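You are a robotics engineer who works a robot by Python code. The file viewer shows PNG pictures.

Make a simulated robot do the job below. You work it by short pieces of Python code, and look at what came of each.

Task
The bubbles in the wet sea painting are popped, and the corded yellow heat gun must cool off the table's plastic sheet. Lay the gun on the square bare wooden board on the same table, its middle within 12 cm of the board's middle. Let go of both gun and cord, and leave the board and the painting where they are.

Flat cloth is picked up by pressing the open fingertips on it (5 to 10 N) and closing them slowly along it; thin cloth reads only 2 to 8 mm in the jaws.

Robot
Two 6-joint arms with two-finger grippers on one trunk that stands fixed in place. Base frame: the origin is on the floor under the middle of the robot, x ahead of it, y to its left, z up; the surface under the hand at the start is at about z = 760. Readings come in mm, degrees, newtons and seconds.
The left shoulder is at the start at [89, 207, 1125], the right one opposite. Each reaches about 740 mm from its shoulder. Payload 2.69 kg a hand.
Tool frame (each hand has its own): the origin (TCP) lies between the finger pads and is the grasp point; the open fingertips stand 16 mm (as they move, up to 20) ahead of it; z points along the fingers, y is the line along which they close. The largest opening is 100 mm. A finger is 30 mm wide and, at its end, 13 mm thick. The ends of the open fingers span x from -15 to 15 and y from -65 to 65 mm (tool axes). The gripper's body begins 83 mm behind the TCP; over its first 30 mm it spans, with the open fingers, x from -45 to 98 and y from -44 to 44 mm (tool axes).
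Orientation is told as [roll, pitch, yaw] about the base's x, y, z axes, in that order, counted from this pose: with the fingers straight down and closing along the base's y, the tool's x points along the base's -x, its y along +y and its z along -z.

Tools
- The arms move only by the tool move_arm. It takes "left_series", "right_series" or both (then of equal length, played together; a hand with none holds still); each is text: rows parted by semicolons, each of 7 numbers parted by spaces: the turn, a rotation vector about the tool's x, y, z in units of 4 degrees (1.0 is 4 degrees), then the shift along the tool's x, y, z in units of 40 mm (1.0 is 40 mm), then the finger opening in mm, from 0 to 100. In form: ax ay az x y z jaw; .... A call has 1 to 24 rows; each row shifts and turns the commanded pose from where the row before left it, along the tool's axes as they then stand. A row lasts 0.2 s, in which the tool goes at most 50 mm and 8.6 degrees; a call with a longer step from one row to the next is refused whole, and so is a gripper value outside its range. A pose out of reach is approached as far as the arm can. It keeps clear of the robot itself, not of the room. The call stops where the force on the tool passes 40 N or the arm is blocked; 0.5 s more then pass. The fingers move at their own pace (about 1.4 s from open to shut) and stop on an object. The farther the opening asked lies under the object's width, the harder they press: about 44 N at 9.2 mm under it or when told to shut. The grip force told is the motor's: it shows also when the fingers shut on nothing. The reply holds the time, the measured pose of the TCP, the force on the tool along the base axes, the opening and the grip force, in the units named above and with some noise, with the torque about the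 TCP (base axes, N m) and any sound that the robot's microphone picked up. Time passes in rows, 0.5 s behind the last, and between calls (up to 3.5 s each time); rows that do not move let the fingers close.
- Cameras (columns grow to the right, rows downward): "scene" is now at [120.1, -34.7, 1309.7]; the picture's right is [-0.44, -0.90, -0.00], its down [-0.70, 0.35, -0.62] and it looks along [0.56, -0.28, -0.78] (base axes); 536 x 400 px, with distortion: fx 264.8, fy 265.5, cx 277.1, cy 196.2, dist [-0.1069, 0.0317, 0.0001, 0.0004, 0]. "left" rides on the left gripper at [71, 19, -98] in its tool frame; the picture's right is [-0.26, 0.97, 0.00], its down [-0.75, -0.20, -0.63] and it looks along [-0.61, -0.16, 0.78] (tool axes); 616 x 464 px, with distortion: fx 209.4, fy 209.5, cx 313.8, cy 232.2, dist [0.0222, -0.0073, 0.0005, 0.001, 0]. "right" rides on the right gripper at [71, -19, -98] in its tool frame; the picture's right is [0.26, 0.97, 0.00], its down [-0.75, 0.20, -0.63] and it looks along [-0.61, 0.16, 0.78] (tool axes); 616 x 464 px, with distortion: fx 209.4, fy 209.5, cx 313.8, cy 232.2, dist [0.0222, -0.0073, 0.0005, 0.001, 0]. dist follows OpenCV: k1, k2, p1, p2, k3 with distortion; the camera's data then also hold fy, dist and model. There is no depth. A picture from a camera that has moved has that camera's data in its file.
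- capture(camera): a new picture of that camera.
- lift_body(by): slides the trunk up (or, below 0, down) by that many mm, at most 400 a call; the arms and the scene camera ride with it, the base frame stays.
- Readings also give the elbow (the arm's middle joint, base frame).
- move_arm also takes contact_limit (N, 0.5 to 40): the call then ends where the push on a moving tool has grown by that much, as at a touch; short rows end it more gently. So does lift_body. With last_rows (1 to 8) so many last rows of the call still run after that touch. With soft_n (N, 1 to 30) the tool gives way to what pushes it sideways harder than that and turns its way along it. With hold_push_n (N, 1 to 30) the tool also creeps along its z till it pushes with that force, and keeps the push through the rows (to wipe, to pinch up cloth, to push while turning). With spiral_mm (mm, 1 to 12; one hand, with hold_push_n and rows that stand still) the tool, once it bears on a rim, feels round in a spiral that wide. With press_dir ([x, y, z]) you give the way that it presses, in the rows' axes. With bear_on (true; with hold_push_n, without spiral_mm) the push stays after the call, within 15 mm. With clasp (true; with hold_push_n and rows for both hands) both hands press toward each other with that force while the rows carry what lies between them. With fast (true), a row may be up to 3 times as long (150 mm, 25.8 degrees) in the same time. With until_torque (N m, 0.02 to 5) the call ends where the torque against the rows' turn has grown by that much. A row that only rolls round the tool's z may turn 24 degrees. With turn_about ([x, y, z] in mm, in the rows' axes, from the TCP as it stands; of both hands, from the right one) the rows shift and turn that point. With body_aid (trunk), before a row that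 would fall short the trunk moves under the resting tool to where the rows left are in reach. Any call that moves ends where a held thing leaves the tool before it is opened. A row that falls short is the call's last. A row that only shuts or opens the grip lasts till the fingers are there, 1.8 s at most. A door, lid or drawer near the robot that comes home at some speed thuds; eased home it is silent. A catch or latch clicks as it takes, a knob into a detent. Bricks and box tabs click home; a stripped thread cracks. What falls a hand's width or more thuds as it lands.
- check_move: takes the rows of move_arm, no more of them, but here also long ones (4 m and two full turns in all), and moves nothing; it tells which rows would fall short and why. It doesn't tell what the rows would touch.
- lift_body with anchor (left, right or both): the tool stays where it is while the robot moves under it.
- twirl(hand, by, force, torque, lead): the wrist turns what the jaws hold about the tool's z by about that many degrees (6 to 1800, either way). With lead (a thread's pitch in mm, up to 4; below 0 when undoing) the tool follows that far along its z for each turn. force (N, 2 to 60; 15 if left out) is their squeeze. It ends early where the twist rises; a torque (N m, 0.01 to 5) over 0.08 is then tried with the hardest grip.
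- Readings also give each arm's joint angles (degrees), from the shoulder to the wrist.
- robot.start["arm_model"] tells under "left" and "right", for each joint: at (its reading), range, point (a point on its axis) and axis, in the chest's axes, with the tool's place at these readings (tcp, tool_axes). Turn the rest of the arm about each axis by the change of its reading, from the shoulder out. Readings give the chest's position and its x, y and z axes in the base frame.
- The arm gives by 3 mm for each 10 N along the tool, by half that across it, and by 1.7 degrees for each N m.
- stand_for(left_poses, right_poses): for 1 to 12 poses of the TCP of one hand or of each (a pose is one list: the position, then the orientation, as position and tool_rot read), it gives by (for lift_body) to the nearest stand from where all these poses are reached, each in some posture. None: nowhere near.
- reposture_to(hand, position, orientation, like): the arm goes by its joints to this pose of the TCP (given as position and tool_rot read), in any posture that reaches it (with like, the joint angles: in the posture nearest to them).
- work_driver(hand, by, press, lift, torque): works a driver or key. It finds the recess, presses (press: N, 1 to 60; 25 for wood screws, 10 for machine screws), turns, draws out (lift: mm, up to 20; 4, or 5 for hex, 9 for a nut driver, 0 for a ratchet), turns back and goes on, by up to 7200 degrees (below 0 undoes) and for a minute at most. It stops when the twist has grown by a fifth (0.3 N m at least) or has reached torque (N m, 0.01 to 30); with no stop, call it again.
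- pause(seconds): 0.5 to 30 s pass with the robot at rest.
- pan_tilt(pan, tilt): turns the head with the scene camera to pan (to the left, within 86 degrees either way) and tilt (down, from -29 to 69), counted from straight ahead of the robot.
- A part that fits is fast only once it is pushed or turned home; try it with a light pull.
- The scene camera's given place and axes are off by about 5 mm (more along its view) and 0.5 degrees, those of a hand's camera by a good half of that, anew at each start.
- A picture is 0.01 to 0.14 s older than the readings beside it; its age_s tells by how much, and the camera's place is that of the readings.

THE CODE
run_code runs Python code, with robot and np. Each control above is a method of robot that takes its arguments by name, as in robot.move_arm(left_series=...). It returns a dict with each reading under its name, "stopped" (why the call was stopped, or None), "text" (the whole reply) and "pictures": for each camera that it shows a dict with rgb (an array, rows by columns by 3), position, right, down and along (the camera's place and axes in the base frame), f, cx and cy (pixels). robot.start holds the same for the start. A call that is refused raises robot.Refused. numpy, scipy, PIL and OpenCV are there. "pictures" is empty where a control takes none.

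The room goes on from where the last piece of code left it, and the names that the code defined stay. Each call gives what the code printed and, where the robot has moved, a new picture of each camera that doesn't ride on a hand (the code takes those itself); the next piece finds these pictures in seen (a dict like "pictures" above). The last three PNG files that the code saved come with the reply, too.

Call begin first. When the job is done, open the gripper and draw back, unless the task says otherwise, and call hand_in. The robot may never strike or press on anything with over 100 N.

Request:
begin()

```text
The code runs in /workdir/runs/start0.
time: 0.0
left_position: [520.7, -79.6, 964.7]
left_tool_rot: [0.0, 0.0, 0.0]
left_force: [0.0, -0.4, 0.3]
left_wrist_torque: [-0.04, 0.02, 0.02]
left_gripper_width: 100.1
left_grasp_force: 0.2
left_joint angles: [90.2, -7.7, 0.0, 27.3, -163.4, 109.3, -148.4]
left_elbow: [349.2, 83.3, 1117.8]
right_position: [260.8, -277.1, 1038.5]
right_tool_rot: [0.0, 0.1, -0.1]
right_force: [-0.6, -0.1, 0.4]
right_wrist_torque: [-0.03, 0.02, 0.0]
right_gripper_width: 100.0
right_grasp_force: 0.1
right_joint angles: [7.5, 131.2, 0.0, 128.6, -51.6, 71.8, -148.3]
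right_elbow: [87.1, -426.1, 1301.9]
trunk travel left (down, up): [-665.0, 275.0]
chest position: [0.2, -0.8, 1106.8]
chest axes: [[1.0, 0.0, -0.0001], [0.0, 1.0, 0.0002], [0.0001, -0.0002, 1.0]]
head pan, tilt: [-26.2, 51.4]
at 0 s; pictures: scene
```

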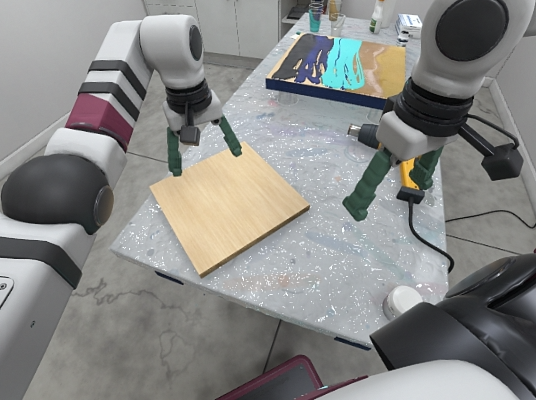

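```python
from PIL import Image
import numpy as np, cv2
print(robot.start.keys())
print(robot.start['arm_model'])
def save(p,name,s=2):
    im=Image.fromarray(p['rgb']); im=im.resize((im.width*s,im.height*s),Image.LANCZOS); im.save(name)
P={}
for c in ['scene','left','right']:
    r=robot.capture(camera=c); P[c]=r['pictures'][c]; save(P[c],c+'.png')
    print({k:v for k,v in P[c].items() if k!='rgb'})
```

```text
dict_keys(['stopped', 'text', 'time', 'left_position', 'left_tool_rot', 'left_force', 'left_wrist_torque', 'left_gripper_width', 'left_grasp_force', 'left_joint angles', 'left_elbow', 'right_position', 'right_tool_rot', 'right_force', 'right_wrist_torque', 'right_gripper_width', 'right_grasp_force', 'right_joint angles', 'right_elbow', 'trunk travel left (down, up)', 'chest position', 'chest axes', 'head pan, tilt', 'pictures', 'arm_model'])
{'left': {'at': [90.15, -7.74, 0.0, 27.33, -163.4, 109.28, -148.44], 'range': [[-66.0, 170.0], [-23.0, 147.0], [0.0, 0.0], [2.0, 144.0], [-164.0, 164.0], [-115.0, 115.0], [-172.0, 172.0]], 'point': [[69.8, 148.2, 0.0], [88.8, 206.8, 18.2], [167.1, 172.0, 7.7], [349.6, 82.6, 9.4], [421.7, 47.6, 9.4], [520.6, -80.0, 62.3], [520.6, -80.0, 7.3]], 'axis': [[0.0, -0.9554, -0.2953], [-0.0028, -0.2953, 0.9554], [0.0, 0.0, 0.0], [-0.4215, -0.866, -0.269], [-0.8043, 0.494, -0.3303], [0.5236, 0.852, -0.0007], [0.0003, 0.0007, 1.0]], 'slides': [False, False, False, False, False, False, False], 'tcp': [520.6, -80.1, -142.7], 'tool_axes': [[-1.0, 0.0003, 0.0003], [0.0003, 1.0, -0.0007], [-0.0003, -0.0007, -1.0]]}, 'right': {'at': [7.48, 131.23, 0.0, 128.57, -51.59, 71.84, -148.28], 'range': [[-66.0, 170.0], [-23.0, 147.0], [0.0, 0.0], [2.0, 144.0], [-164.0, 164.0], [-115.0, 115.0], [-172.0, 172.0]], 'point': [[69.8, -147.8, 0.1], [72.3,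 -212.0, 0.3], [67.7, -277.0, 56.9], [84.3, -427.5, 192.4], [161.1, -405.5, 185.1], [260.5, -277.1, 135.3], [260.5, -277.1, 80.3]], 'axis': [[0.0, -0.9553, 0.2957], [-0.9915, -0.0385, -0.1244], [0.0, 0.0, 0.0], [-0.1189, 0.6569, 0.7445], [0.8083, 0.4996, -0.3117], [-0.5258, 0.8506, 0.0], [0.0, 0.0, -1.0]], 'slides': [False, False, False, False, False, False, False], 'tcp': [260.5, -277.1, -69.7], 'tool_axes': [[-1.0, -0.0001, 0.0], [-0.0001, 1.0, 0.0], [0.0, 0.0, -1.0]]}}
{'position': array([ 120.1,  -34.7, 1309.7]), 'right': array([-4.419e-01, -8.971e-01, -1.000e-04]), 'down': array([-0.7007,  0.3453, -0.6243]), 'along': array([ 0.5601, -0.2758, -0.7812]), 'f': 264.8, 'cx': 277.1, 'cy': 196.2, 'fy': 265.5, 'dist': array([-1.069e-01,  3.170e-02,  1.000e-04,  4.000e-04,  0.000e+00]), 'model': 'radial', 'age_s': 0.109}
{'position': array([ 450.9,  -60.9, 1061.2]), 'right': array([2.585e-01, 9.660e-01, 2.000e-04]), 'down': array([ 0.7506, -0.201 ,  0.6294]), 'along': array([ 0.6081, -0.1625, -0.7771]), 'f': 209.4, 'cx': 313.8, 'cy': 232.2, 'fy': 209.5, 'dist': array([ 0.0222, -0.0073,  0.0005,  0.001 ,  0.    ]), 'model': 'radial', 'age_s': 0.109}
{'position': array([ 189.3, -296. , 1134.4]), 'right': array([-2.569e-01,  9.665e-01, -6.000e-04]), 'down': array([0.7513, 0.2001, 0.6289]), 'along': array([ 0.6079,  0.1611, -0.7775]), 'f': 209.4, 'cx': 313.8, 'cy': 232.2, 'fy': 209.5, 'dist': array([ 0.0222, -0.0073,  0.0005,  0.001 ,  0.    ]), 'model': 'radial', 'age_s': 0.11}
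at 0 s; pictures: scene.png, left.png, right.png
```

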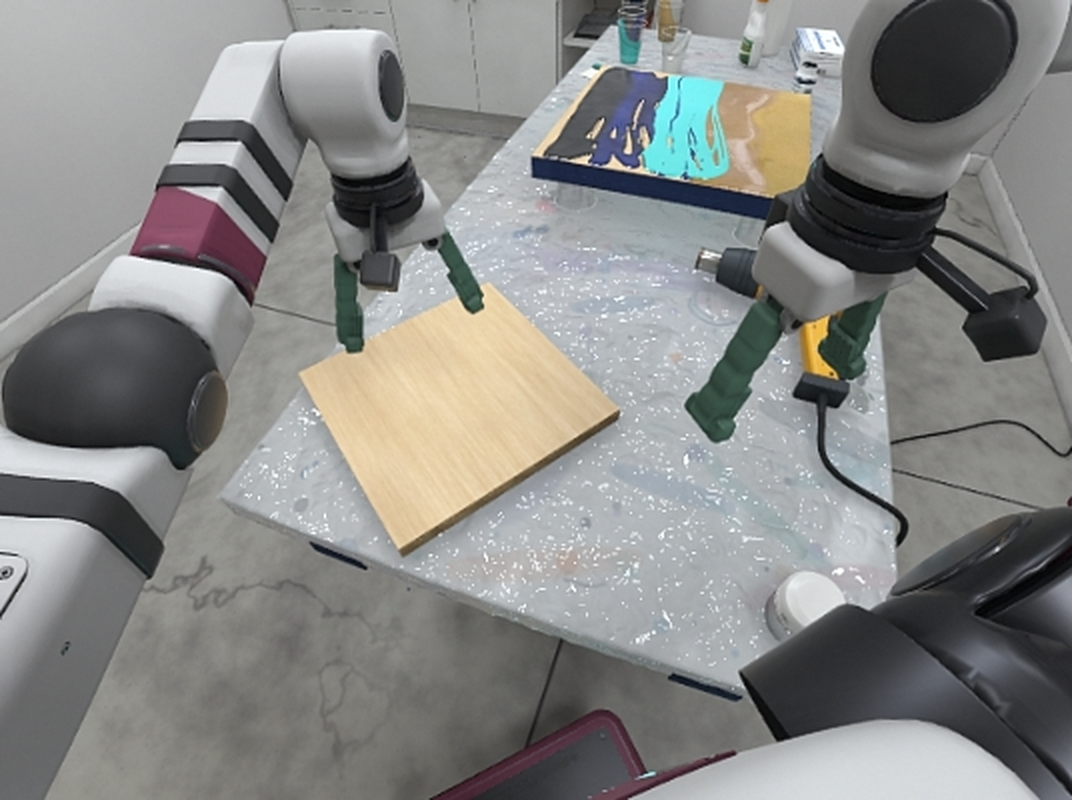

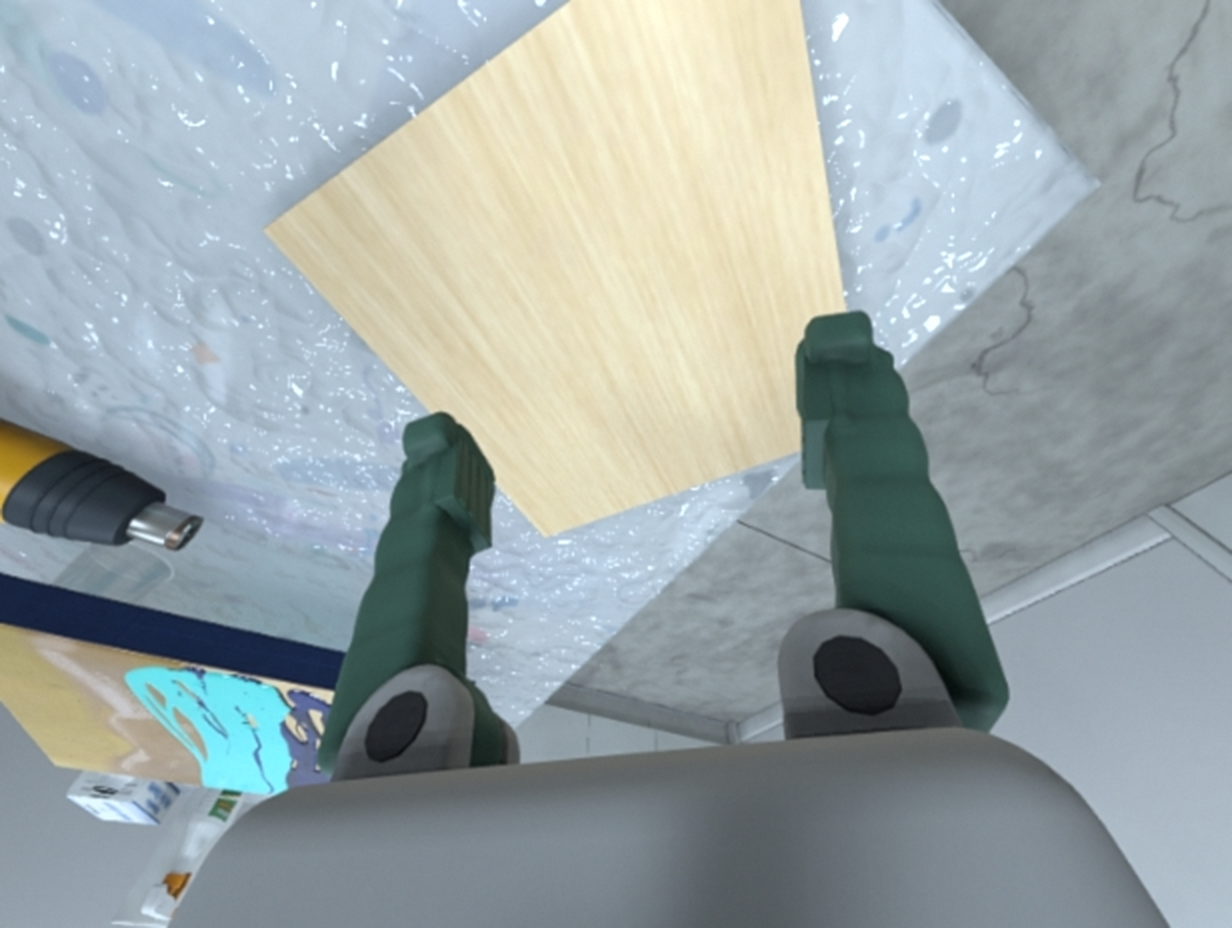

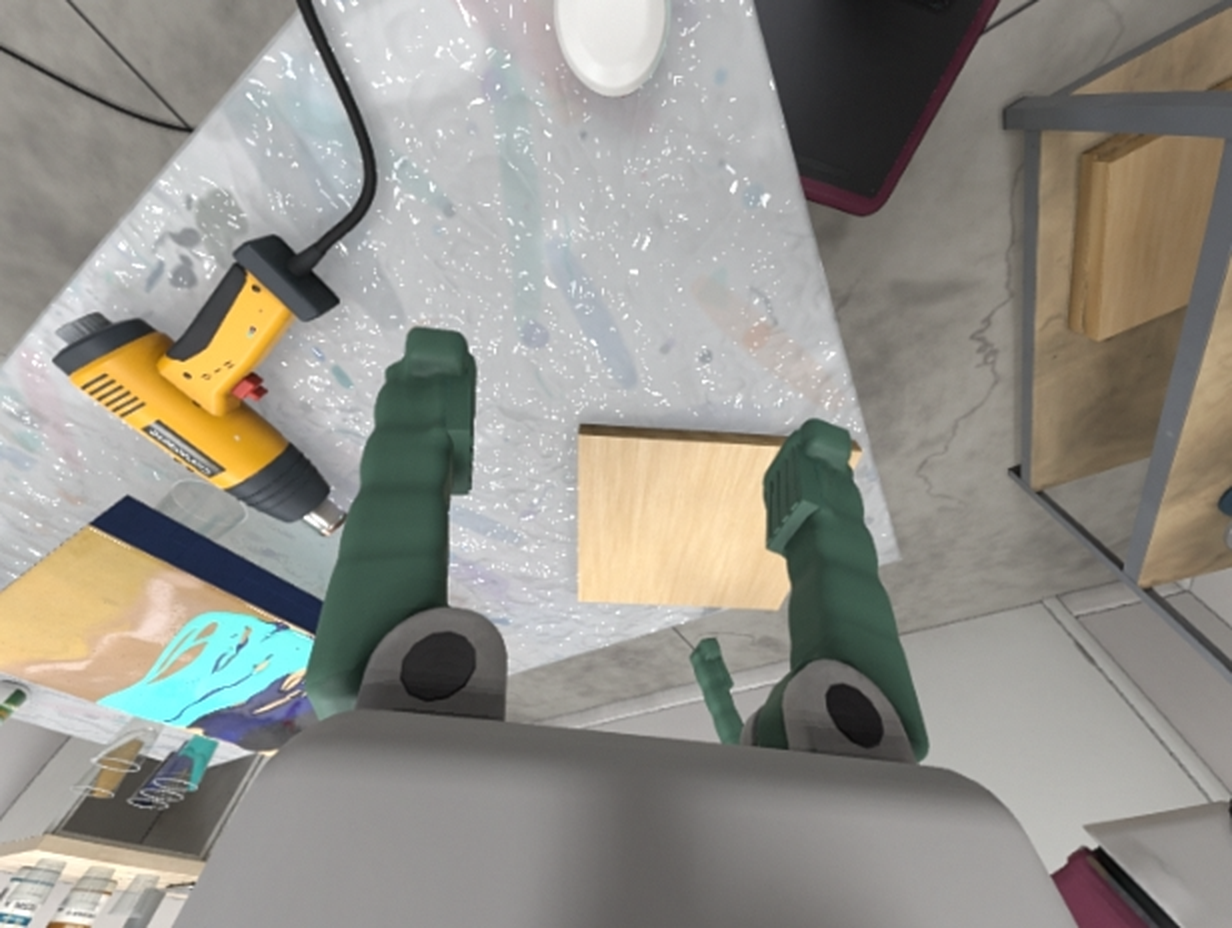

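```python
def ray(p,u,v):
    K=np.array([[p['f'],0,p['cx']],[0,p.get('fy',p['f']),p['cy']],[0,0,1]])
    x=cv2.undistortPointsIter(np.array([[[u,v]]],float),K,np.array(p['dist'],float),None,None,(3,100,1e-9))[0,0]
    d=x[0]*np.array(p['right'])+x[1]*np.array(p['down'])+np.array(p['along'])
    return np.array(p['position'],float),d/np.linalg.norm(d)
def onz(p,u,v,z):
    o,d=ray(p,u,v); return o+d*(z-o[2])/d[2]
def tri(*obs):
    A=np.zeros((3,3));b=np.zeros(3);R=[]
    for p,u,v in obs:
        o,d=ray(p,u,v);M=np.eye(3)-np.outer(d,d);A+=M;b+=M@o;R.append((o,M))
    X=np.linalg.solve(A,b)
    return X.round(1),[round(float(np.linalg.norm(M@(X-o))),1) for o,M in R]
def proj(p,X):
    X=np.atleast_2d(np.array(X,float))-p['position']
    c=np.stack([X@p['right'],X@p['down'],X@p['along']],1)
    K=np.array([[p['f'],0,p['cx']],[0,p.get('fy',p['f']),p['cy']],[0,0,1]])
    return cv2.projectPoints(c,np.zeros(3),np.zeros(3),K,np.array(p['dist'],float))[0][:,0]
S,L,R=P['scene'],P['left'],P['right']
h=lambda p,u,v:(p,(u-0.5)/2,(v-0.5)/2)
print('board near-right',tri(h(S,620,410),h(L,264,232),h(R,580,433)))
print('board far',tri(h(S,489,283),h(L,549,536),h(R,579,600)))
print('board left',tri(h(S,299,373),h(R,779,610)))
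print('board near',tri(h(S,402,549),h(R,860,449)))
print('table corner',tri(h(S,220,495),h(L,1100,183),h(R,900,558)))
print('nozzle',tri(h(S,699,260),h(L,188,533),h(R,338,526)))
print('cord root',tri(h(S,822,397),h(R,298,266)))
for n,uv in dict(back=(90,345),mid=(180,420),front=(300,490),handle_top=(205,370),handle_bot=(265,300),foot=(285,278),trig=(250,388)).items():
    print(n,onz(*h(R,*uv),790).round(),onz(*h(R,*uv),810).round())
for uv in [(305,0),(340,80),(368,160),(360,210),(330,240),(610,40),(0,372),(296,12),(755,0),(850,380)]:
    print(uv,onz(*h(R,*uv),750).round())
```

```text
board near-right (array([ 442.2, -283. ,  776.8]), [1.7, 2.3, 2.5])
board far (array([ 747.2, -226.2,  771.4]), [3.2, 1.6, 2.1])
board left (array([690.1,  75.5, 772.7]), [1.1, 1.1])
board near (array([388.8,  16.2, 768.8]), [0.4, 0.4])
table corner (array([554.8, 203.1, 752.6]), [2.0, 3.8, 3.8])
nozzle (array([ 630.8, -534.6,  794.8]), [5.3, 2.1, 3.5])
cord root (array([ 327.2, -504. ,  809.6]), [0.0, 0.0])
back [ 449. -701.  790.] [ 434. -677.  810.]
mid [ 516. -656.  790.] [ 497. -635.  810.]
front [ 586. -565.  790.] [ 563. -549.  810.]
handle_top [ 450. -614.  790.] [ 435. -596.  810.]
handle_bot [ 370. -547.  790.] [ 359. -533.  810.]
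foot [ 348. -528.  790.] [ 338. -515.  810.]
trig [ 460. -581.  790.] [ 444. -565.  810.]
(305, 0) [ 184. -505.  750.]
(340, 80) [ 218. -489.  750.]
(368, 160) [ 260. -476.  750.]
(360, 210) [ 295. -486.  750.]
(330, 240) [ 324. -513.  750.]
(610, 40) [ 153. -318.  750.]
(0, 372) [ 535. -851.  750.]
(296, 12) [ 191. -511.  750.]
(755, 0) [ 113. -236.  750.]
(850, 380) [326. -29. 750.]
at 0 s; pictures: none, as the robot has not moved
```

```python
V=[]
for i,(pan,tilt) in enumerate([(-60,45),(-86,55),(-86,25)]):
    r=robot.pan_tilt(pan=pan,tilt=tilt)
    p=robot.capture(camera='scene')['pictures']['scene'];V.append(p);save(p,f'v{i}.png')
print(r['text'])
```

```text
time: 4.0
left_position: [520.7, -79.6, 964.7]
left_tool_rot: [0.0, 0.0, 0.0]
left_force: [0.0, 1.3, -0.1]
left_wrist_torque: [0.02, 0.01, 0.02]
left_gripper_width: 100.1
left_grasp_force: 0.2
left_joint angles: [90.2, -7.7, 0.0, 27.3, -163.4, 109.3, -148.4]
left_elbow: [349.2, 83.3, 1117.8]
right_position: [260.8, -277.1, 1038.5]
right_tool_rot: [0.0, 0.1, -0.1]
right_force: [0.0, 0.4, 0.0]
right_wrist_torque: [-0.02, 0.0, 0.01]
right_gripper_width: 100.0
right_grasp_force: 0.2
right_joint angles: [7.5, 131.2, 0.0, 128.6, -51.6, 71.8, -148.3]
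right_elbow: [87.1, -426.1, 1301.9]
trunk travel left (down, up): [-665.0, 275.0]
chest position: [0.2, -0.8, 1106.8]
chest axes: [[1.0, 0.0, -0.0001], [0.0, 1.0, 0.0002], [0.0001, -0.0002, 1.0]]
head pan, tilt: [-85.9, 25.0]
at 4 s; pictures: scene, v0.png, v1.png, v2.png
```

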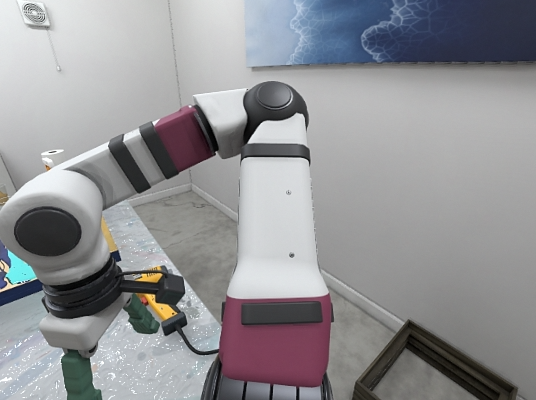

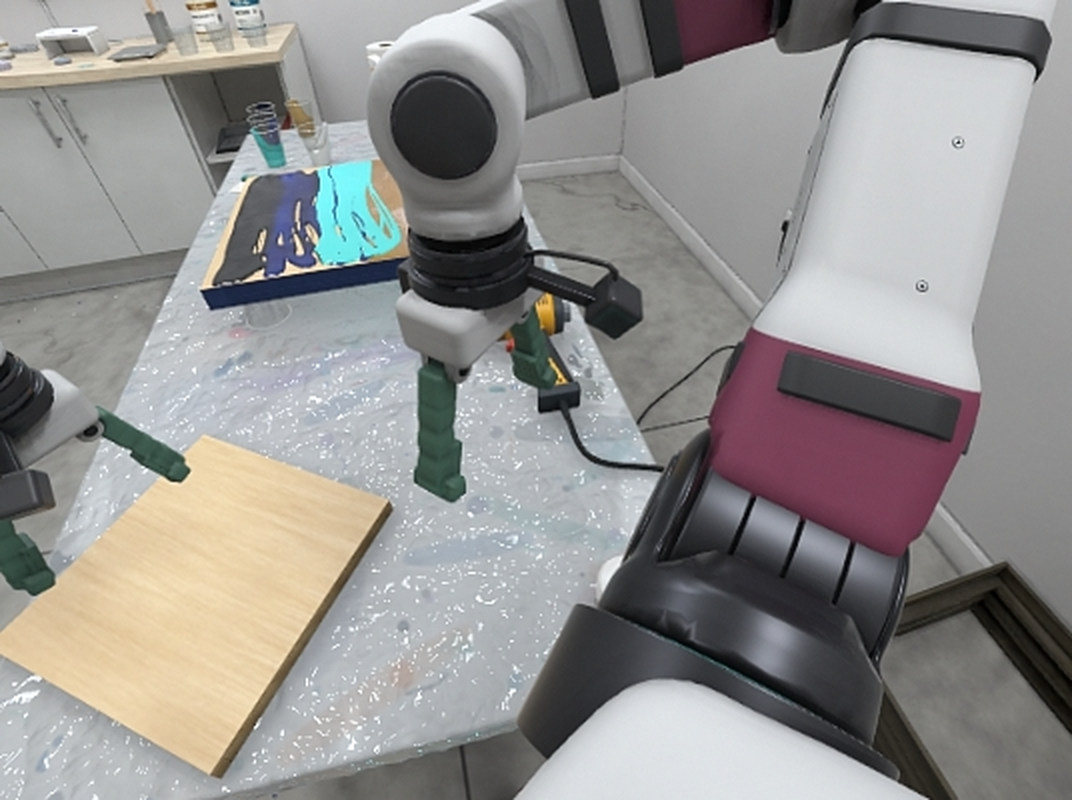

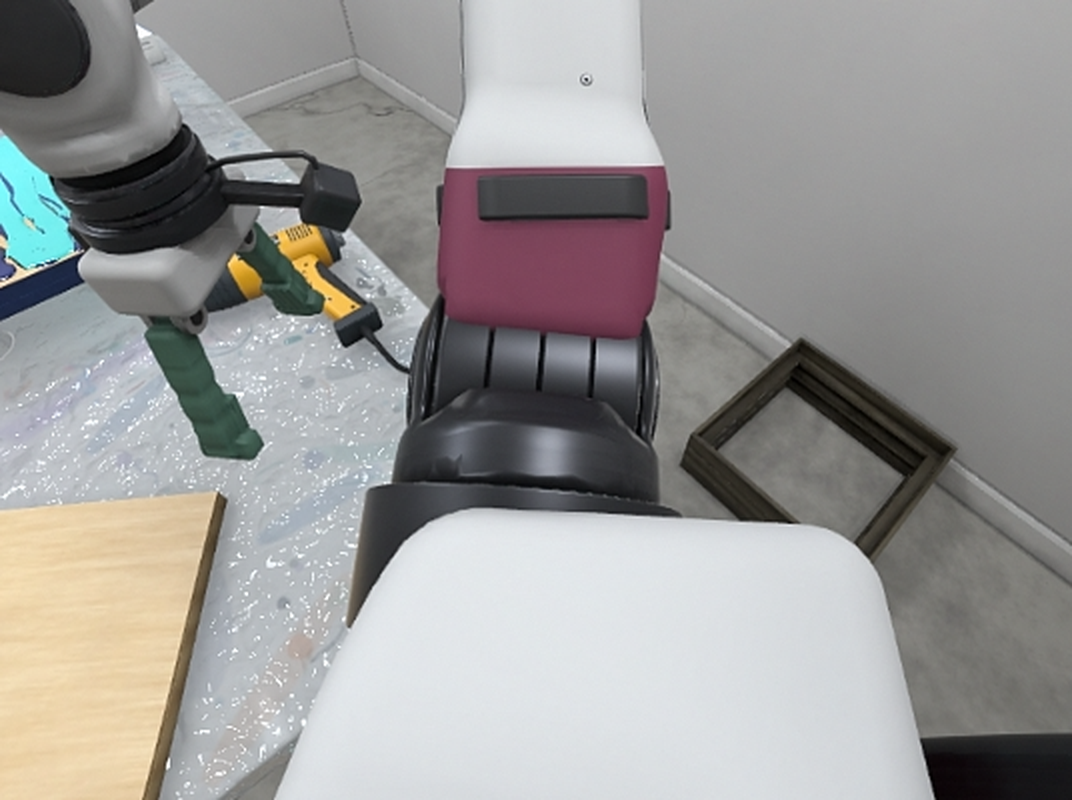

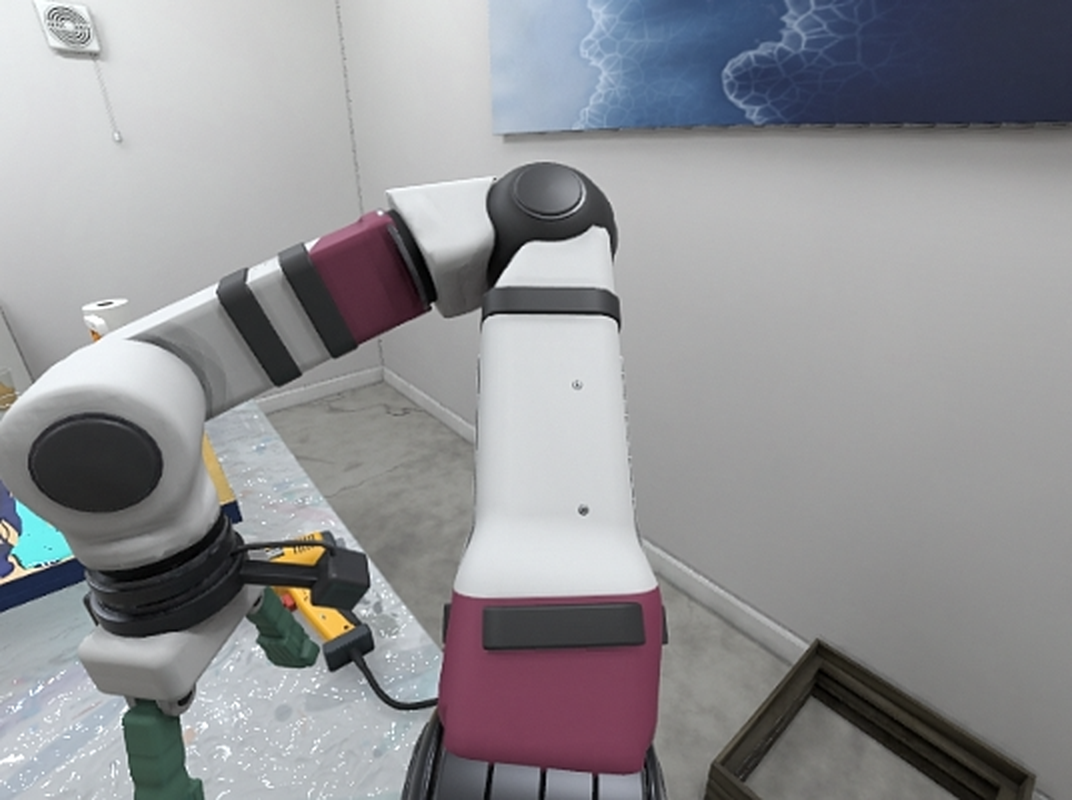

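```python
from scipy.spatial.transform import Rotation as Rot
R0=np.diag([-1.,1,-1])
def rmat(rpy): return Rot.from_euler('xyz',rpy,degrees=True).as_matrix()@R0
st={}
def upd(r):
    global st
    st=r; return r
upd(robot.pause(seconds=0.5))
def rows_to(p0,Ra,pos,Rb,jaw,step=30,ang=6,nmin=1):
    p0=np.array(p0,float);pos=np.array(pos,float)
    rv=Rot.from_matrix(Ra.T@Rb).as_rotvec()
    n=int(max(nmin,np.ceil(np.linalg.norm(pos-p0)/step),np.ceil(np.degrees(np.linalg.norm(rv))/ang)))
    rows=[];Rc=Ra.copy()
    for i in range(n):
        d=Rc.T@((pos-p0)/n)
        rows.append(list(np.degrees(rv/n)/4)+list(d/40)+[jaw])
        Rc=Rc@Rot.from_rotvec(rv/n).as_matrix()
    return rows
def ser(rows): return '; '.join(' '.join(f'{x:.4f}' for x in r) for r in rows)
def brief(r,hand='right'):
    print(r['time'],'stop:',r['stopped'],'pos',r[hand+'_position'],'rot',r[hand+'_tool_rot'],'F',r[hand+'_force'],'T',r[hand+'_wrist_torque'],'w',r[hand+'_gripper_width'],'g',r[hand+'_grasp_force'],'q',r[hand+'_joint angles'])
    for l in r['text'].split('\n'):
        if any(k in l.lower() for k in ['sound','short','heard','microph']): print('  !!',l)
def plan(hand,pos,rpy,jaw,**k):
    return rows_to(st[hand+'_position'],rmat(st[hand+'_tool_rot']),pos,rmat(rpy),jaw,**k)
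def chk(hand,pos,rpy,jaw=100):
    rows=plan(hand,pos,rpy,jaw,step=45,ang=8.5)
    print(robot.check_move(**{hand+'_series':ser(rows[:24])})['text'])
def goto(hand,pos,rpy,jaw,step=30,ang=6,**kw):
    rows=plan(hand,pos,rpy,jaw,step=step,ang=ang)
    for i in range(0,len(rows),24):
        r=upd(robot.move_arm(**{hand+'_series':ser(rows[i:i+24])},**kw)); brief(r,hand)
        if r['stopped']: break
    return r
def cap(c,name=None,s=2):
    p=robot.capture(camera=c)['pictures'][c]; save(p,(name or c)+'.png',s); return p
chk('right',[380,-540,1030],[0,0,-45])
chk('right',[380,-540,1030],[0,0,-90])
for yaw in [45,-135,-45,135]:
    print(yaw,robot.stand_for(right_poses=[[520,-630,790,0,0,yaw],[520,-630,900,0,0,yaw],[600,-100,810,0,0,yaw],[600,-100,900,0,0,yaw]])['text'])
```

```text
right hand would fall short: row 3 (row 3: the arm can't take that pose from this posture; short by 11.0 mm and 2.0 degrees; another posture of the arm reaches the last pose; with body_aid the robot looks for a place from which the rows are in reach)
every row is in reach
45 by: None
-135 by: None
-45 by: None
135 by: None
at 5 s; pictures: scene
```

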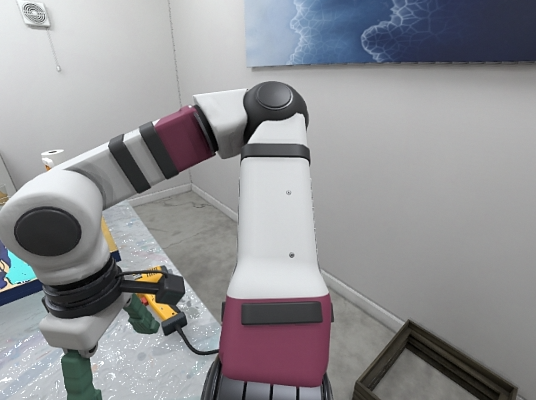

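```python
r=goto('right',[380,-540,1030],[0,0,-90],100)
upd(robot.pan_tilt(pan=-55,tilt=50))
A1=cap('right','a1'); S1=cap('scene','s1')
```

```text
8.1 stop: None pos [379.2, -541.7, 1029.2] rot [0.3, 0.1, -90.1] F [0.2, -1.2, 0.5] T [0.02, 0.0, 0.01] w 100.0 g 0.0 q [-42.8, 134.0, 0.0, 55.7, -30.0, 77.7, -127.1]
at 9 s; pictures: scene, a1.png, s1.png
```

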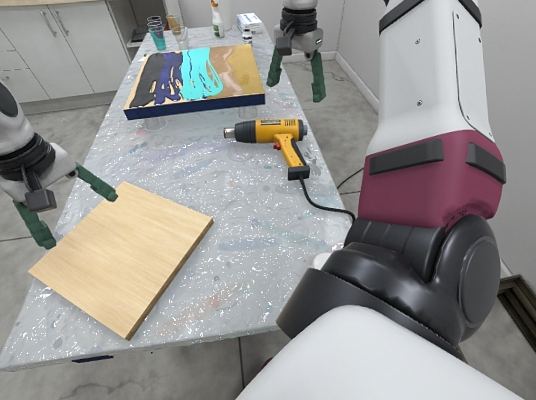

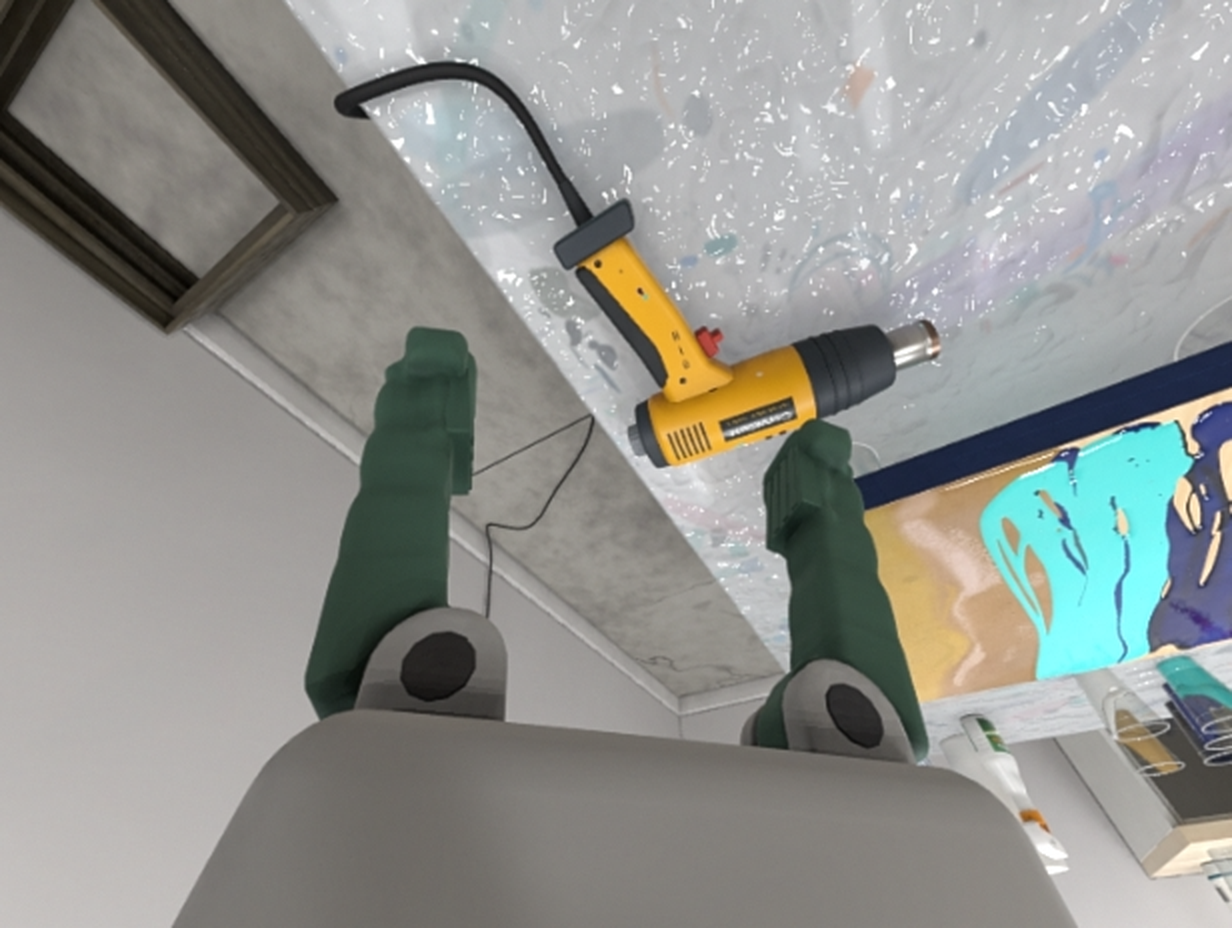

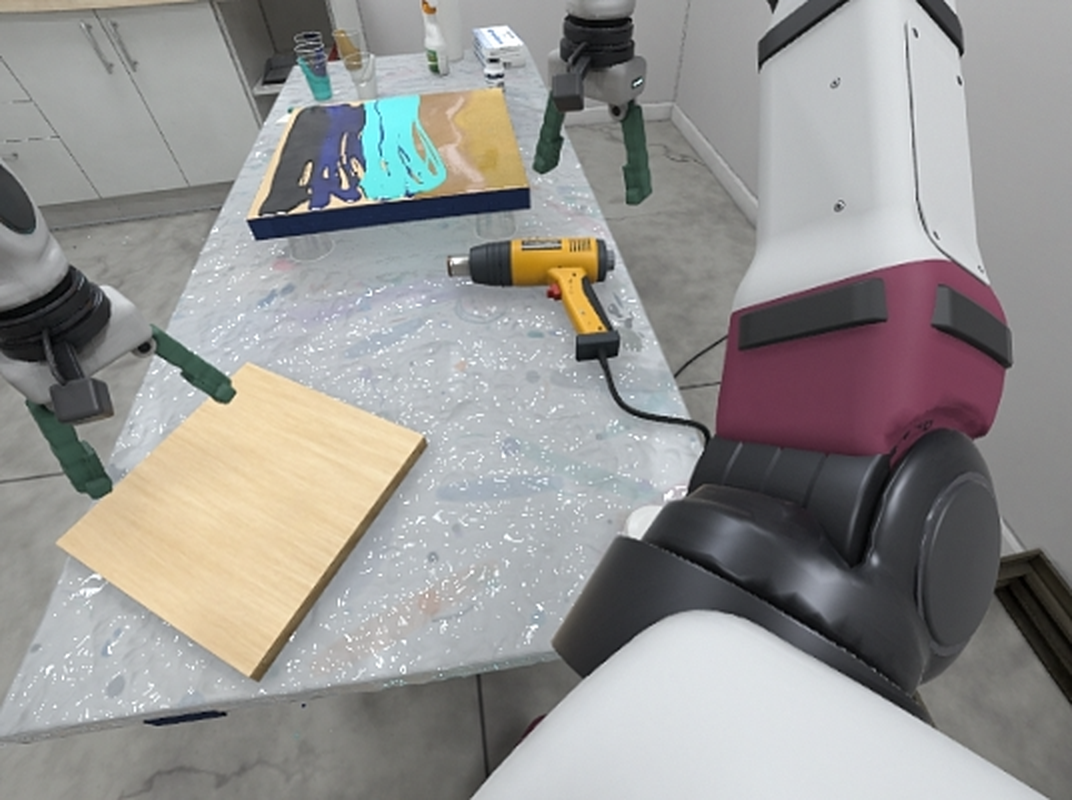

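```python
def crop(p,box,name,s=6):
    im=Image.fromarray(p['rgb']).crop(box); im=im.resize((im.width*s,im.height*s),Image.BICUBIC); im.save(name)
crop(A1,(260,80,490,250),'c1.png',5)
crop(R,(10,100,200,280),'c2.png',5)
crop(S1,(210,100,330,200),'c3.png',8)
```

```text
at 9 s; pictures: c1.png, c2.png, c3.png
```

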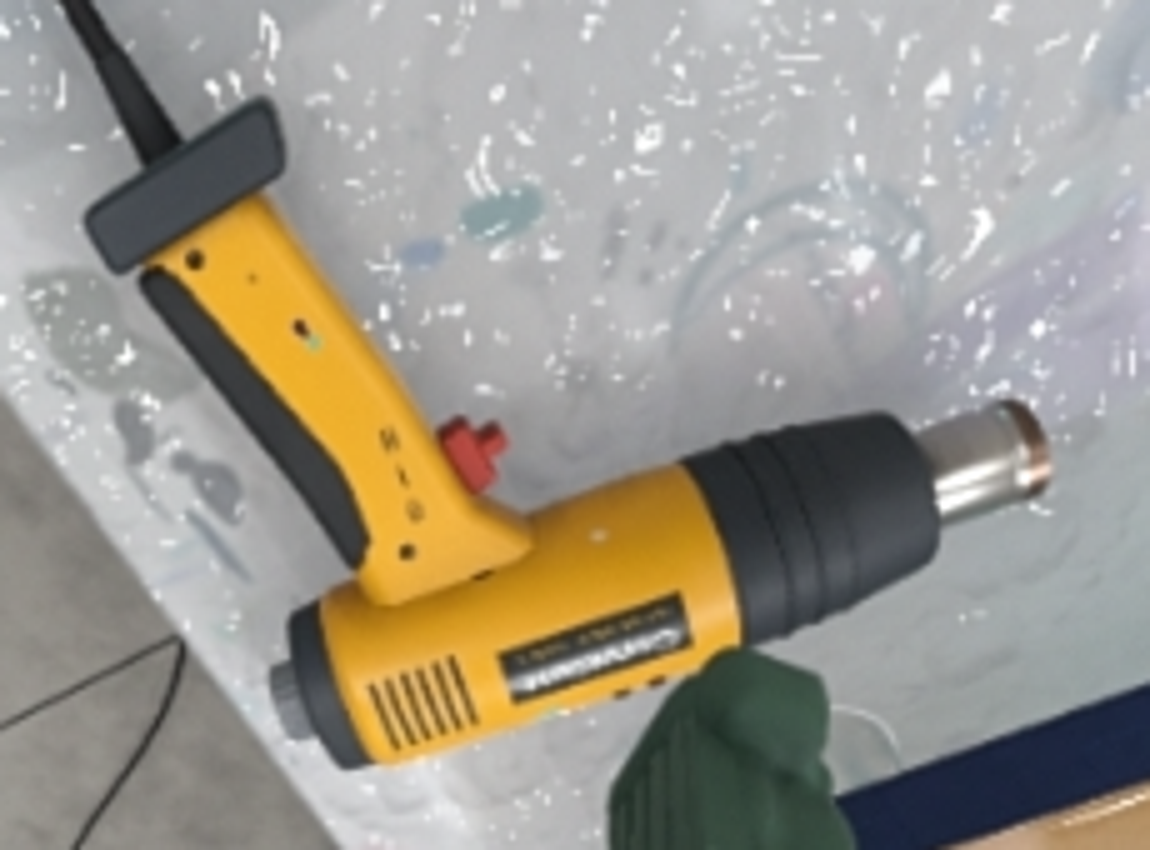

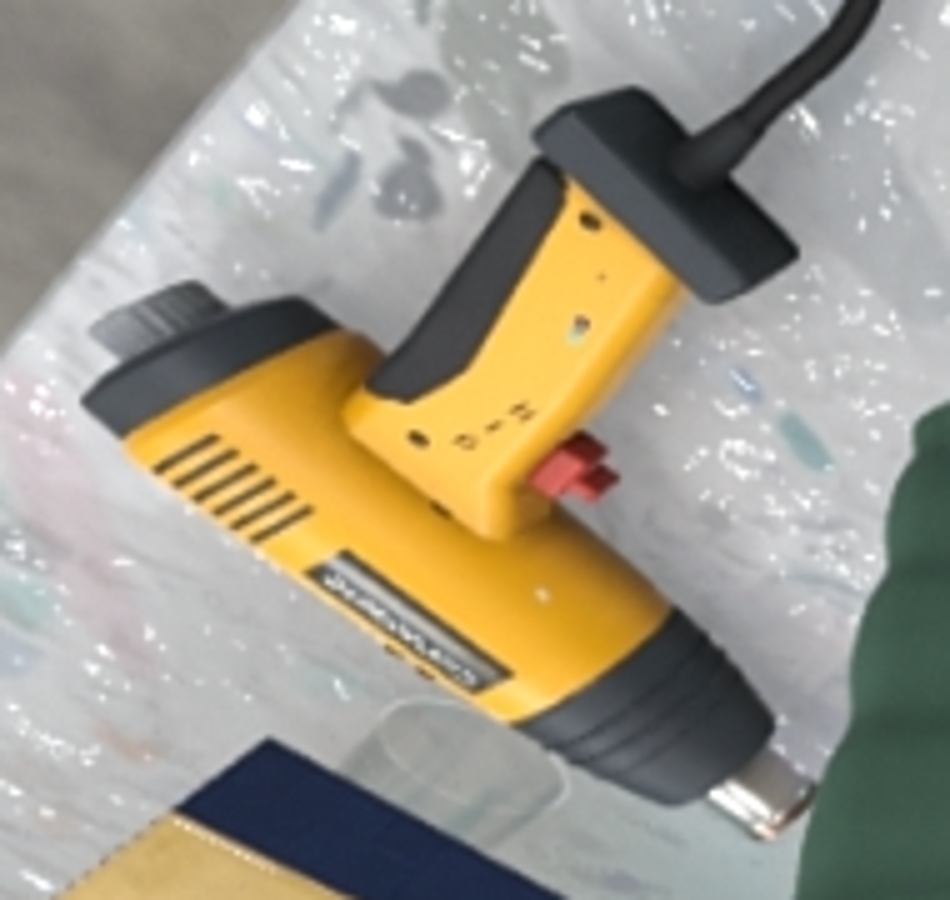

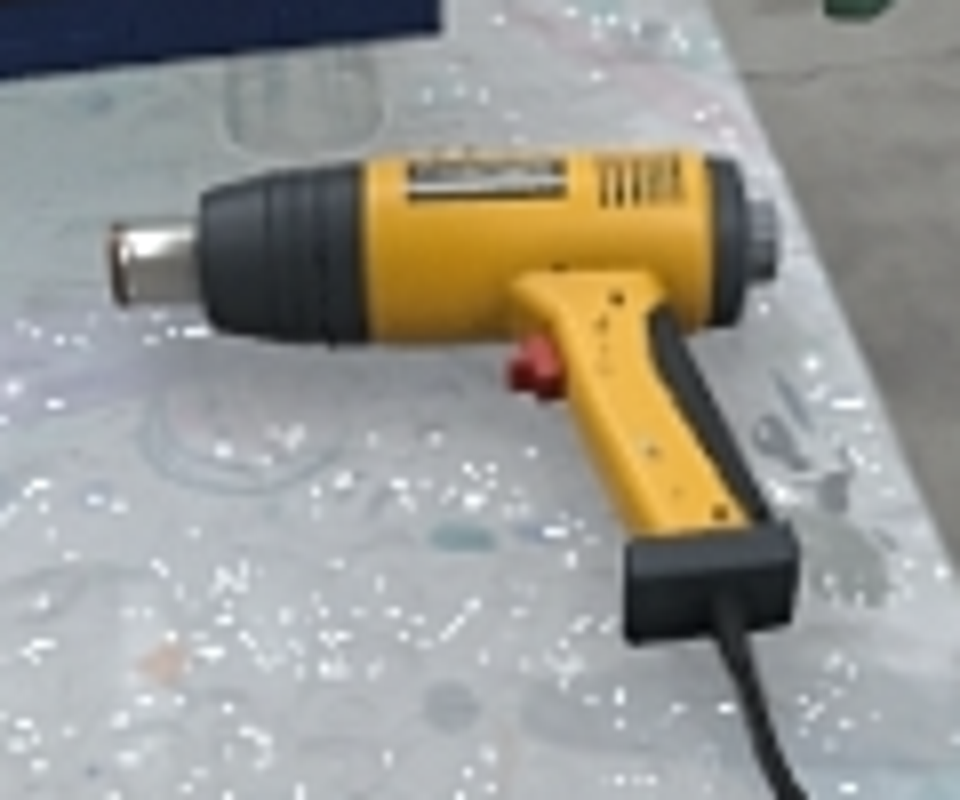

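```python
a=lambda u,v:(A1,260+(u+.5)/5-.5,80+(v+.5)/5-.5)
b=lambda u,v:(R,10+(u+.5)/5-.5,100+(v+.5)/5-.5)
c=lambda u,v:(S1,210+(u+.5)/8-.5,100+(v+.5)/8-.5)
G={}
for n,o in dict(screw_low=(a(196,260),b(590,221),c(720,513)),
 screw_top=(a(406,551),b(417,438),c(617,298)),
 spot=(a(302,328),b(582,323),c(652,448)),
 screw3=(a(483,575),b(440,510),c(560,268)),
 whitedot=(a(598,536),b(542,596)),
 label_fr=(a(680,593),b(513,675),c(408,198)),
 label_bk=(a(498,655),b(345,550),c(567,196)),
 switch=(a(495,438),b(600,482),c(517,373)),
 root=(a(160,160),b(690,165),c(722,603)),
 nozzle=(a(1030,447),b(790,815),c(118,265)),
 dial=(a(285,702),b(145,305),c(772,240))).items():
    G[n]=tri(*o)[0];print(n,tri(*o), tri(*o[:2]))
for n,uv in dict(hf1=(265,195),hf2=(435,430),hb1=(142,280),hb2=(355,565),f1=(272,98),f2=(85,215),f3=(120,273),f4=(285,165),bar1=(685,462),bar2=(745,645),bar3=(320,600),bar4=(372,765)).items():
    print(n,onz(*a(*uv),790).round(),onz(*a(*uv),805).round())
print('paint corner',tri(h(S1,529,187),h(R,88,525)), tri(h(S1,530,207),h(R,129,495)))
print('paint corner left',tri(h(S1,247,220),h(S,531,156)))
for uv in [(590,420),(580,460),(535,525),(490,527)]: print(onz(*h(A1,*uv),5).round())
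for uv in [(345,103),(450,70),(520,110),(370,118),(590,410),(780,665)]: print(onz(*h(A1,*uv),755).round())
```

```text
screw_low (array([ 360.4, -552. ,  793.8]), [0.6, 2.3, 1.8]) (array([ 361.1, -552.8,  790. ]), [1.0, 1.0])
screw_top (array([ 448.5, -619. ,  806.7]), [0.9, 2.4, 2.0]) (array([ 450. , -621.1,  802. ]), [1.1, 1.1])
spot (array([ 395.1, -560.9,  798.7]), [0.7, 3.3, 2.7]) (array([ 396.5, -562.7,  792.2]), [1.0, 1.0])
screw3 (array([ 476.3, -620. ,  808.5]), [1.0, 2.4, 1.8]) (array([ 478.3, -622. ,  804. ]), [1.3, 1.3])
whitedot (array([ 510.1, -598.1,  804.6]), [1.7, 1.7]) (array([ 510.1, -598.1,  804.6]), [1.7, 1.7])
label_fr (array([ 533.9, -600.9,  827.8]), [1.5, 2.6, 2.5]) (array([ 536.7, -603.2,  822.6]), [1.3, 1.3])
label_bk (array([ 485.7, -638.1,  827.7]), [0.8, 2.3, 1.8]) (array([ 487.8, -640.3,  823.5]), [1.2, 1.2])
switch (array([ 469.5, -582.5,  784.1]), [1.0, 2.7, 2.3]) (array([ 471.6, -584.5,  778.2]), [1.0, 1.0])
root (array([ 344.8, -532.9,  772.4]), [1.2, 3.0, 2.3]) (array([ 345. , -534.3,  766.6]), [1.2, 1.2])
nozzle (array([ 637.9, -539.3,  791. ]), [0.9, 2.6, 2.0]) (array([ 644. , -541. ,  784.3]), [0.9, 0.9])
dial (array([ 427.2, -698.8,  794.7]), [0.4, 2.6, 2.7]) (array([ 429. , -702. ,  789.1]), [0.5, 0.5])
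hf1 [ 376. -532.  790.] [ 375. -529.  805.]
hf2 [ 447. -584.  790.] [ 443. -579.  805.]
hb1 [ 346. -563.  790.] [ 347. -559.  805.]
hb2 [ 437. -637.  790.] [ 433. -630.  805.]
f1 [ 372. -509.  790.] [ 371. -507.  805.]
f2 [ 327. -550.  790.] [ 328. -546.  805.]
f3 [ 339. -563.  790.] [ 340. -559.  805.]
f4 [ 379. -523.  790.] [ 378. -521.  805.]
bar1 [ 532. -573.  790.] [ 524. -569.  805.]
bar2 [ 589. -633.  790.] [ 579. -625.  805.]
bar3 [ 429. -654.  790.] [ 426. -646.  805.]
bar4 [ 472. -724.  790.] [ 467. -712.  805.]
paint corner (array([ 602.2, -710.6,  862.7]), [2.0, 2.0]) (array([ 600.4, -708.6,  824.7]), [3.7, 3.7])
paint corner left (array([ 877.3, -364.7,  890.7]), [1.0, 1.0])
[  434. -1202.     5.]
[  434. -1369.     5.]
[  325. -1731.     5.]
[  157. -1786.     5.]
[ 177. -509.  755.]
[ 245. -475.  755.]
[ 290. -483.  755.]
[ 192. -513.  755.]
[ 382. -700.  755.]
[  831. -1148.   755.]
at 9 s; pictures: none, as the robot has not moved
```

```python
upd(robot.pan_tilt(pan=45,tilt=35))
SL=cap('scene','sl')
upd(robot.pan_tilt(pan=-35,tilt=50))
print(robot.stand_for(right_poses=[[412,-585,778,0,0,142],[412,-585,900,0,0,142],[560,-182,798,0,0,-154],[560,-182,900,0,0,-154]])['text'])
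chk('left',[380,250,1060],[0,0,40])
chk('left',[380,250,1060],[0,0,0])
chk('right',[400,-570,950],[0,0,142])
```

```text
by: None
left hand would fall short: row 1, 2, 3, 4, 5, 6, 7, 8, 9 (row 1: joint 4, 5 at its end (1 is at the shoulder); short by 29.0 mm and 3.0 degrees; no clear posture reaches the last pose from here; it does with the tool turned by [-23.0, -19.0, 0.0] degrees about the base axes; with body_aid the robot looks for a place from which the rows are in reach)
left hand would fall short: row 1, 2, 3, 4, 5, 6, 7, 8, 9 (row 1: joint 4, 5 at its end (1 is at the shoulder); short by 29.0 mm and 1.0 degrees; no clear posture reaches the last pose from here; it does with the tool turned by [-30.0, 0.0, 0.0] degrees about the base axes; with body_aid the robot looks for a place from which the rows are in reach)
right hand would fall short: row 15, 16 (row 15: joint 1 at its end (1 is at the shoulder); short by 4.0 mm and 4.0 degrees; another posture of the arm reaches the last pose; with body_aid the robot looks for a place from which the rows are in reach)
at 14 s; pictures: scene, sl.png
```

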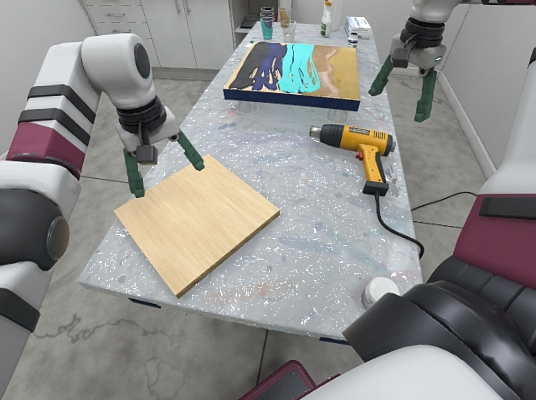

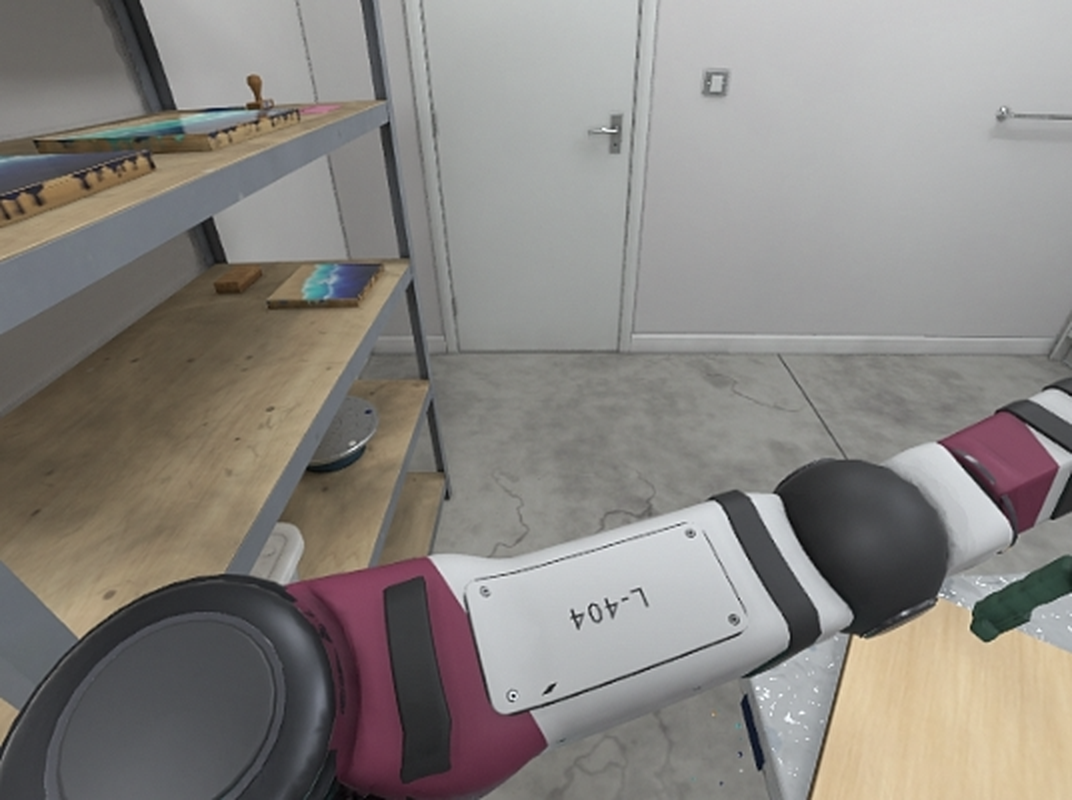

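```python
print('post foot',onz(*h(SL,447,497),0).round())
print('shelf corner',tri(h(SL,410,261),h(R,1140,587)), tri(h(SL,430,381),h(R,1030,490)))
o,d=ray(*h(SL,410,261)); X=onz(*h(SL,447,497),0); t=np.linalg.norm((X-o)[:2])/np.linalg.norm(d[:2]); zs=(o+t*d)[2]; print(zs)
for uv in [(410,261),(330,400),(250,560)]: print(onz(*h(SL,*uv),zs).round())
from scipy.optimize import least_squares
AM=robot.start['arm_model']; IDX=[0,1,3,4,5,6]
def fk(hand,q,chest=None,pts=False):
    m=AM[hand]; chest=np.array(st['chest position'] if chest is None else chest,float)
    Rm=np.eye(3);t=np.zeros(3);PP=[]
    for i in range(7):
        p=np.array(m['point'][i]);PP.append(Rm@p+t+chest)
        if i==2: continue
        ax=np.array(m['axis'][i]);ax=ax/np.linalg.norm(ax)
        Q=Rot.from_rotvec(ax*np.radians(q[i]-m['at'][i])).as_matrix()
        t=t+Rm@(p-Q@p);Rm=Rm@Q
    pos=Rm@np.array(m['tcp'])+t+chest; Rt=Rm@np.array(m['tool_axes']).T
    return (pos,Rt,PP) if pts else (pos,Rt)
print(fk('right',st['right_joint angles']),st['right_position'])
def ik(hand,pos,rpy,q0,chest=None):
    Rt=rmat(rpy);rg=np.array(AM[hand]['range'])[IDX]
    def full(x):
        q=np.zeros(7);q[IDX]=x;return q
    def f(x):
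        p,Rr=fk(hand,full(x),chest); return np.r_[p-pos,200*Rot.from_matrix(Rt.T@Rr).as_rotvec()]
    s=least_squares(f,np.clip(np.array(q0,float)[IDX],rg[:,0]+.01,rg[:,1]-.01),bounds=(rg[:,0],rg[:,1]),max_nfev=60)
    return full(s.x),np.linalg.norm(s.fun)
def allik(hand,pos,rpy,chest=None,n=25):
    rg=np.array(AM[hand]['range']);out=[];rng=np.random.default_rng(0);best=1e9
    for k in range(n):
        q,e=ik(hand,np.array(pos,float),rpy,rng.uniform(rg[:,0],rg[:,1]),chest);best=min(best,e)
        if e<1 and not any(np.abs(q-o).max()<3 for o in out): out.append(q)
    print(hand,pos,rpy,'chest',None if chest is None else chest[2],'best',round(best,1))
    for q in out: print('   ',q.round(),'elbow',fk(hand,q,chest,True)[2][3].round())
    return out
for cz in [1107,1040,980]:
    allik('right',[412,-585,778],[0,0,142],[0,0,cz],12)
    allik('right',[560,-182,798],[0,0,-154],[0,0,cz],12)
```

```text
post foot [ 759. 1234.    0.]
shelf corner (array([511.3, 678.9, 894.2]), [169.8, 169.8]) (array([ 774.7, 1234.5,  280.2]), [163.0, 163.0])
846.5655257265009
[ 762. 1232.  847.]
[339. 798. 847.]
[127. 568. 847.]
(array([ 379.31042907, -541.64505394, 1029.07654854]), array([[-6.87297344e-05,  9.99983926e-01,  5.67035523e-03],
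       [ 9.99999738e-01,  6.46046107e-05,  7.27669424e-04],
       [ 7.27291396e-04,  5.67040376e-03, -9.99983659e-01]])) [379.2, -541.1, 1029.7]
right [412, -585, 778] [0, 0, 142] chest 1107 best 0.0
    [  30.   54.    0.   53.   47.  -95. -162.] elbow [ 218. -430.  982.]
    [  35.   62.    0.   25. -130.   85.   -6.] elbow [ 220. -448. 1023.]
right [560, -182, 798] [0, 0, -154] chest 1107 best 0.0
    [  53.   17.    0.   53. -163.  105.  -21.] elbow [ 331. -251.  969.]
right [412, -585, 778] [0, 0, 142] chest 1040 best 0.0
    [  30.   60.    0.   63.   54. -104. -157.] elbow [ 208. -449.  941.]
    [  35.   67.    0.   35. -127.   95.   -1.] elbow [ 207. -463.  979.]
right [560, -182, 798] [0, 0, -154] chest 1040 best 0.1
    [  58.   19.    0.   58. -160.  115.  -19.] elbow [ 344. -257.  927.]
right [412, -585, 778] [0, 0, 142] chest 980 best 0.0
    [  34.   66.    0.   67.   58. -112. -154.] elbow [ 210. -459.  910.]
    [  39.   72.    0.   38. -127.  103.   -0.] elbow [ 207. -468.  947.]
right [560, -182, 798] [0, 0, -154] chest 980 best 22.9
at 14 s; pictures: none, as the robot has not moved
```

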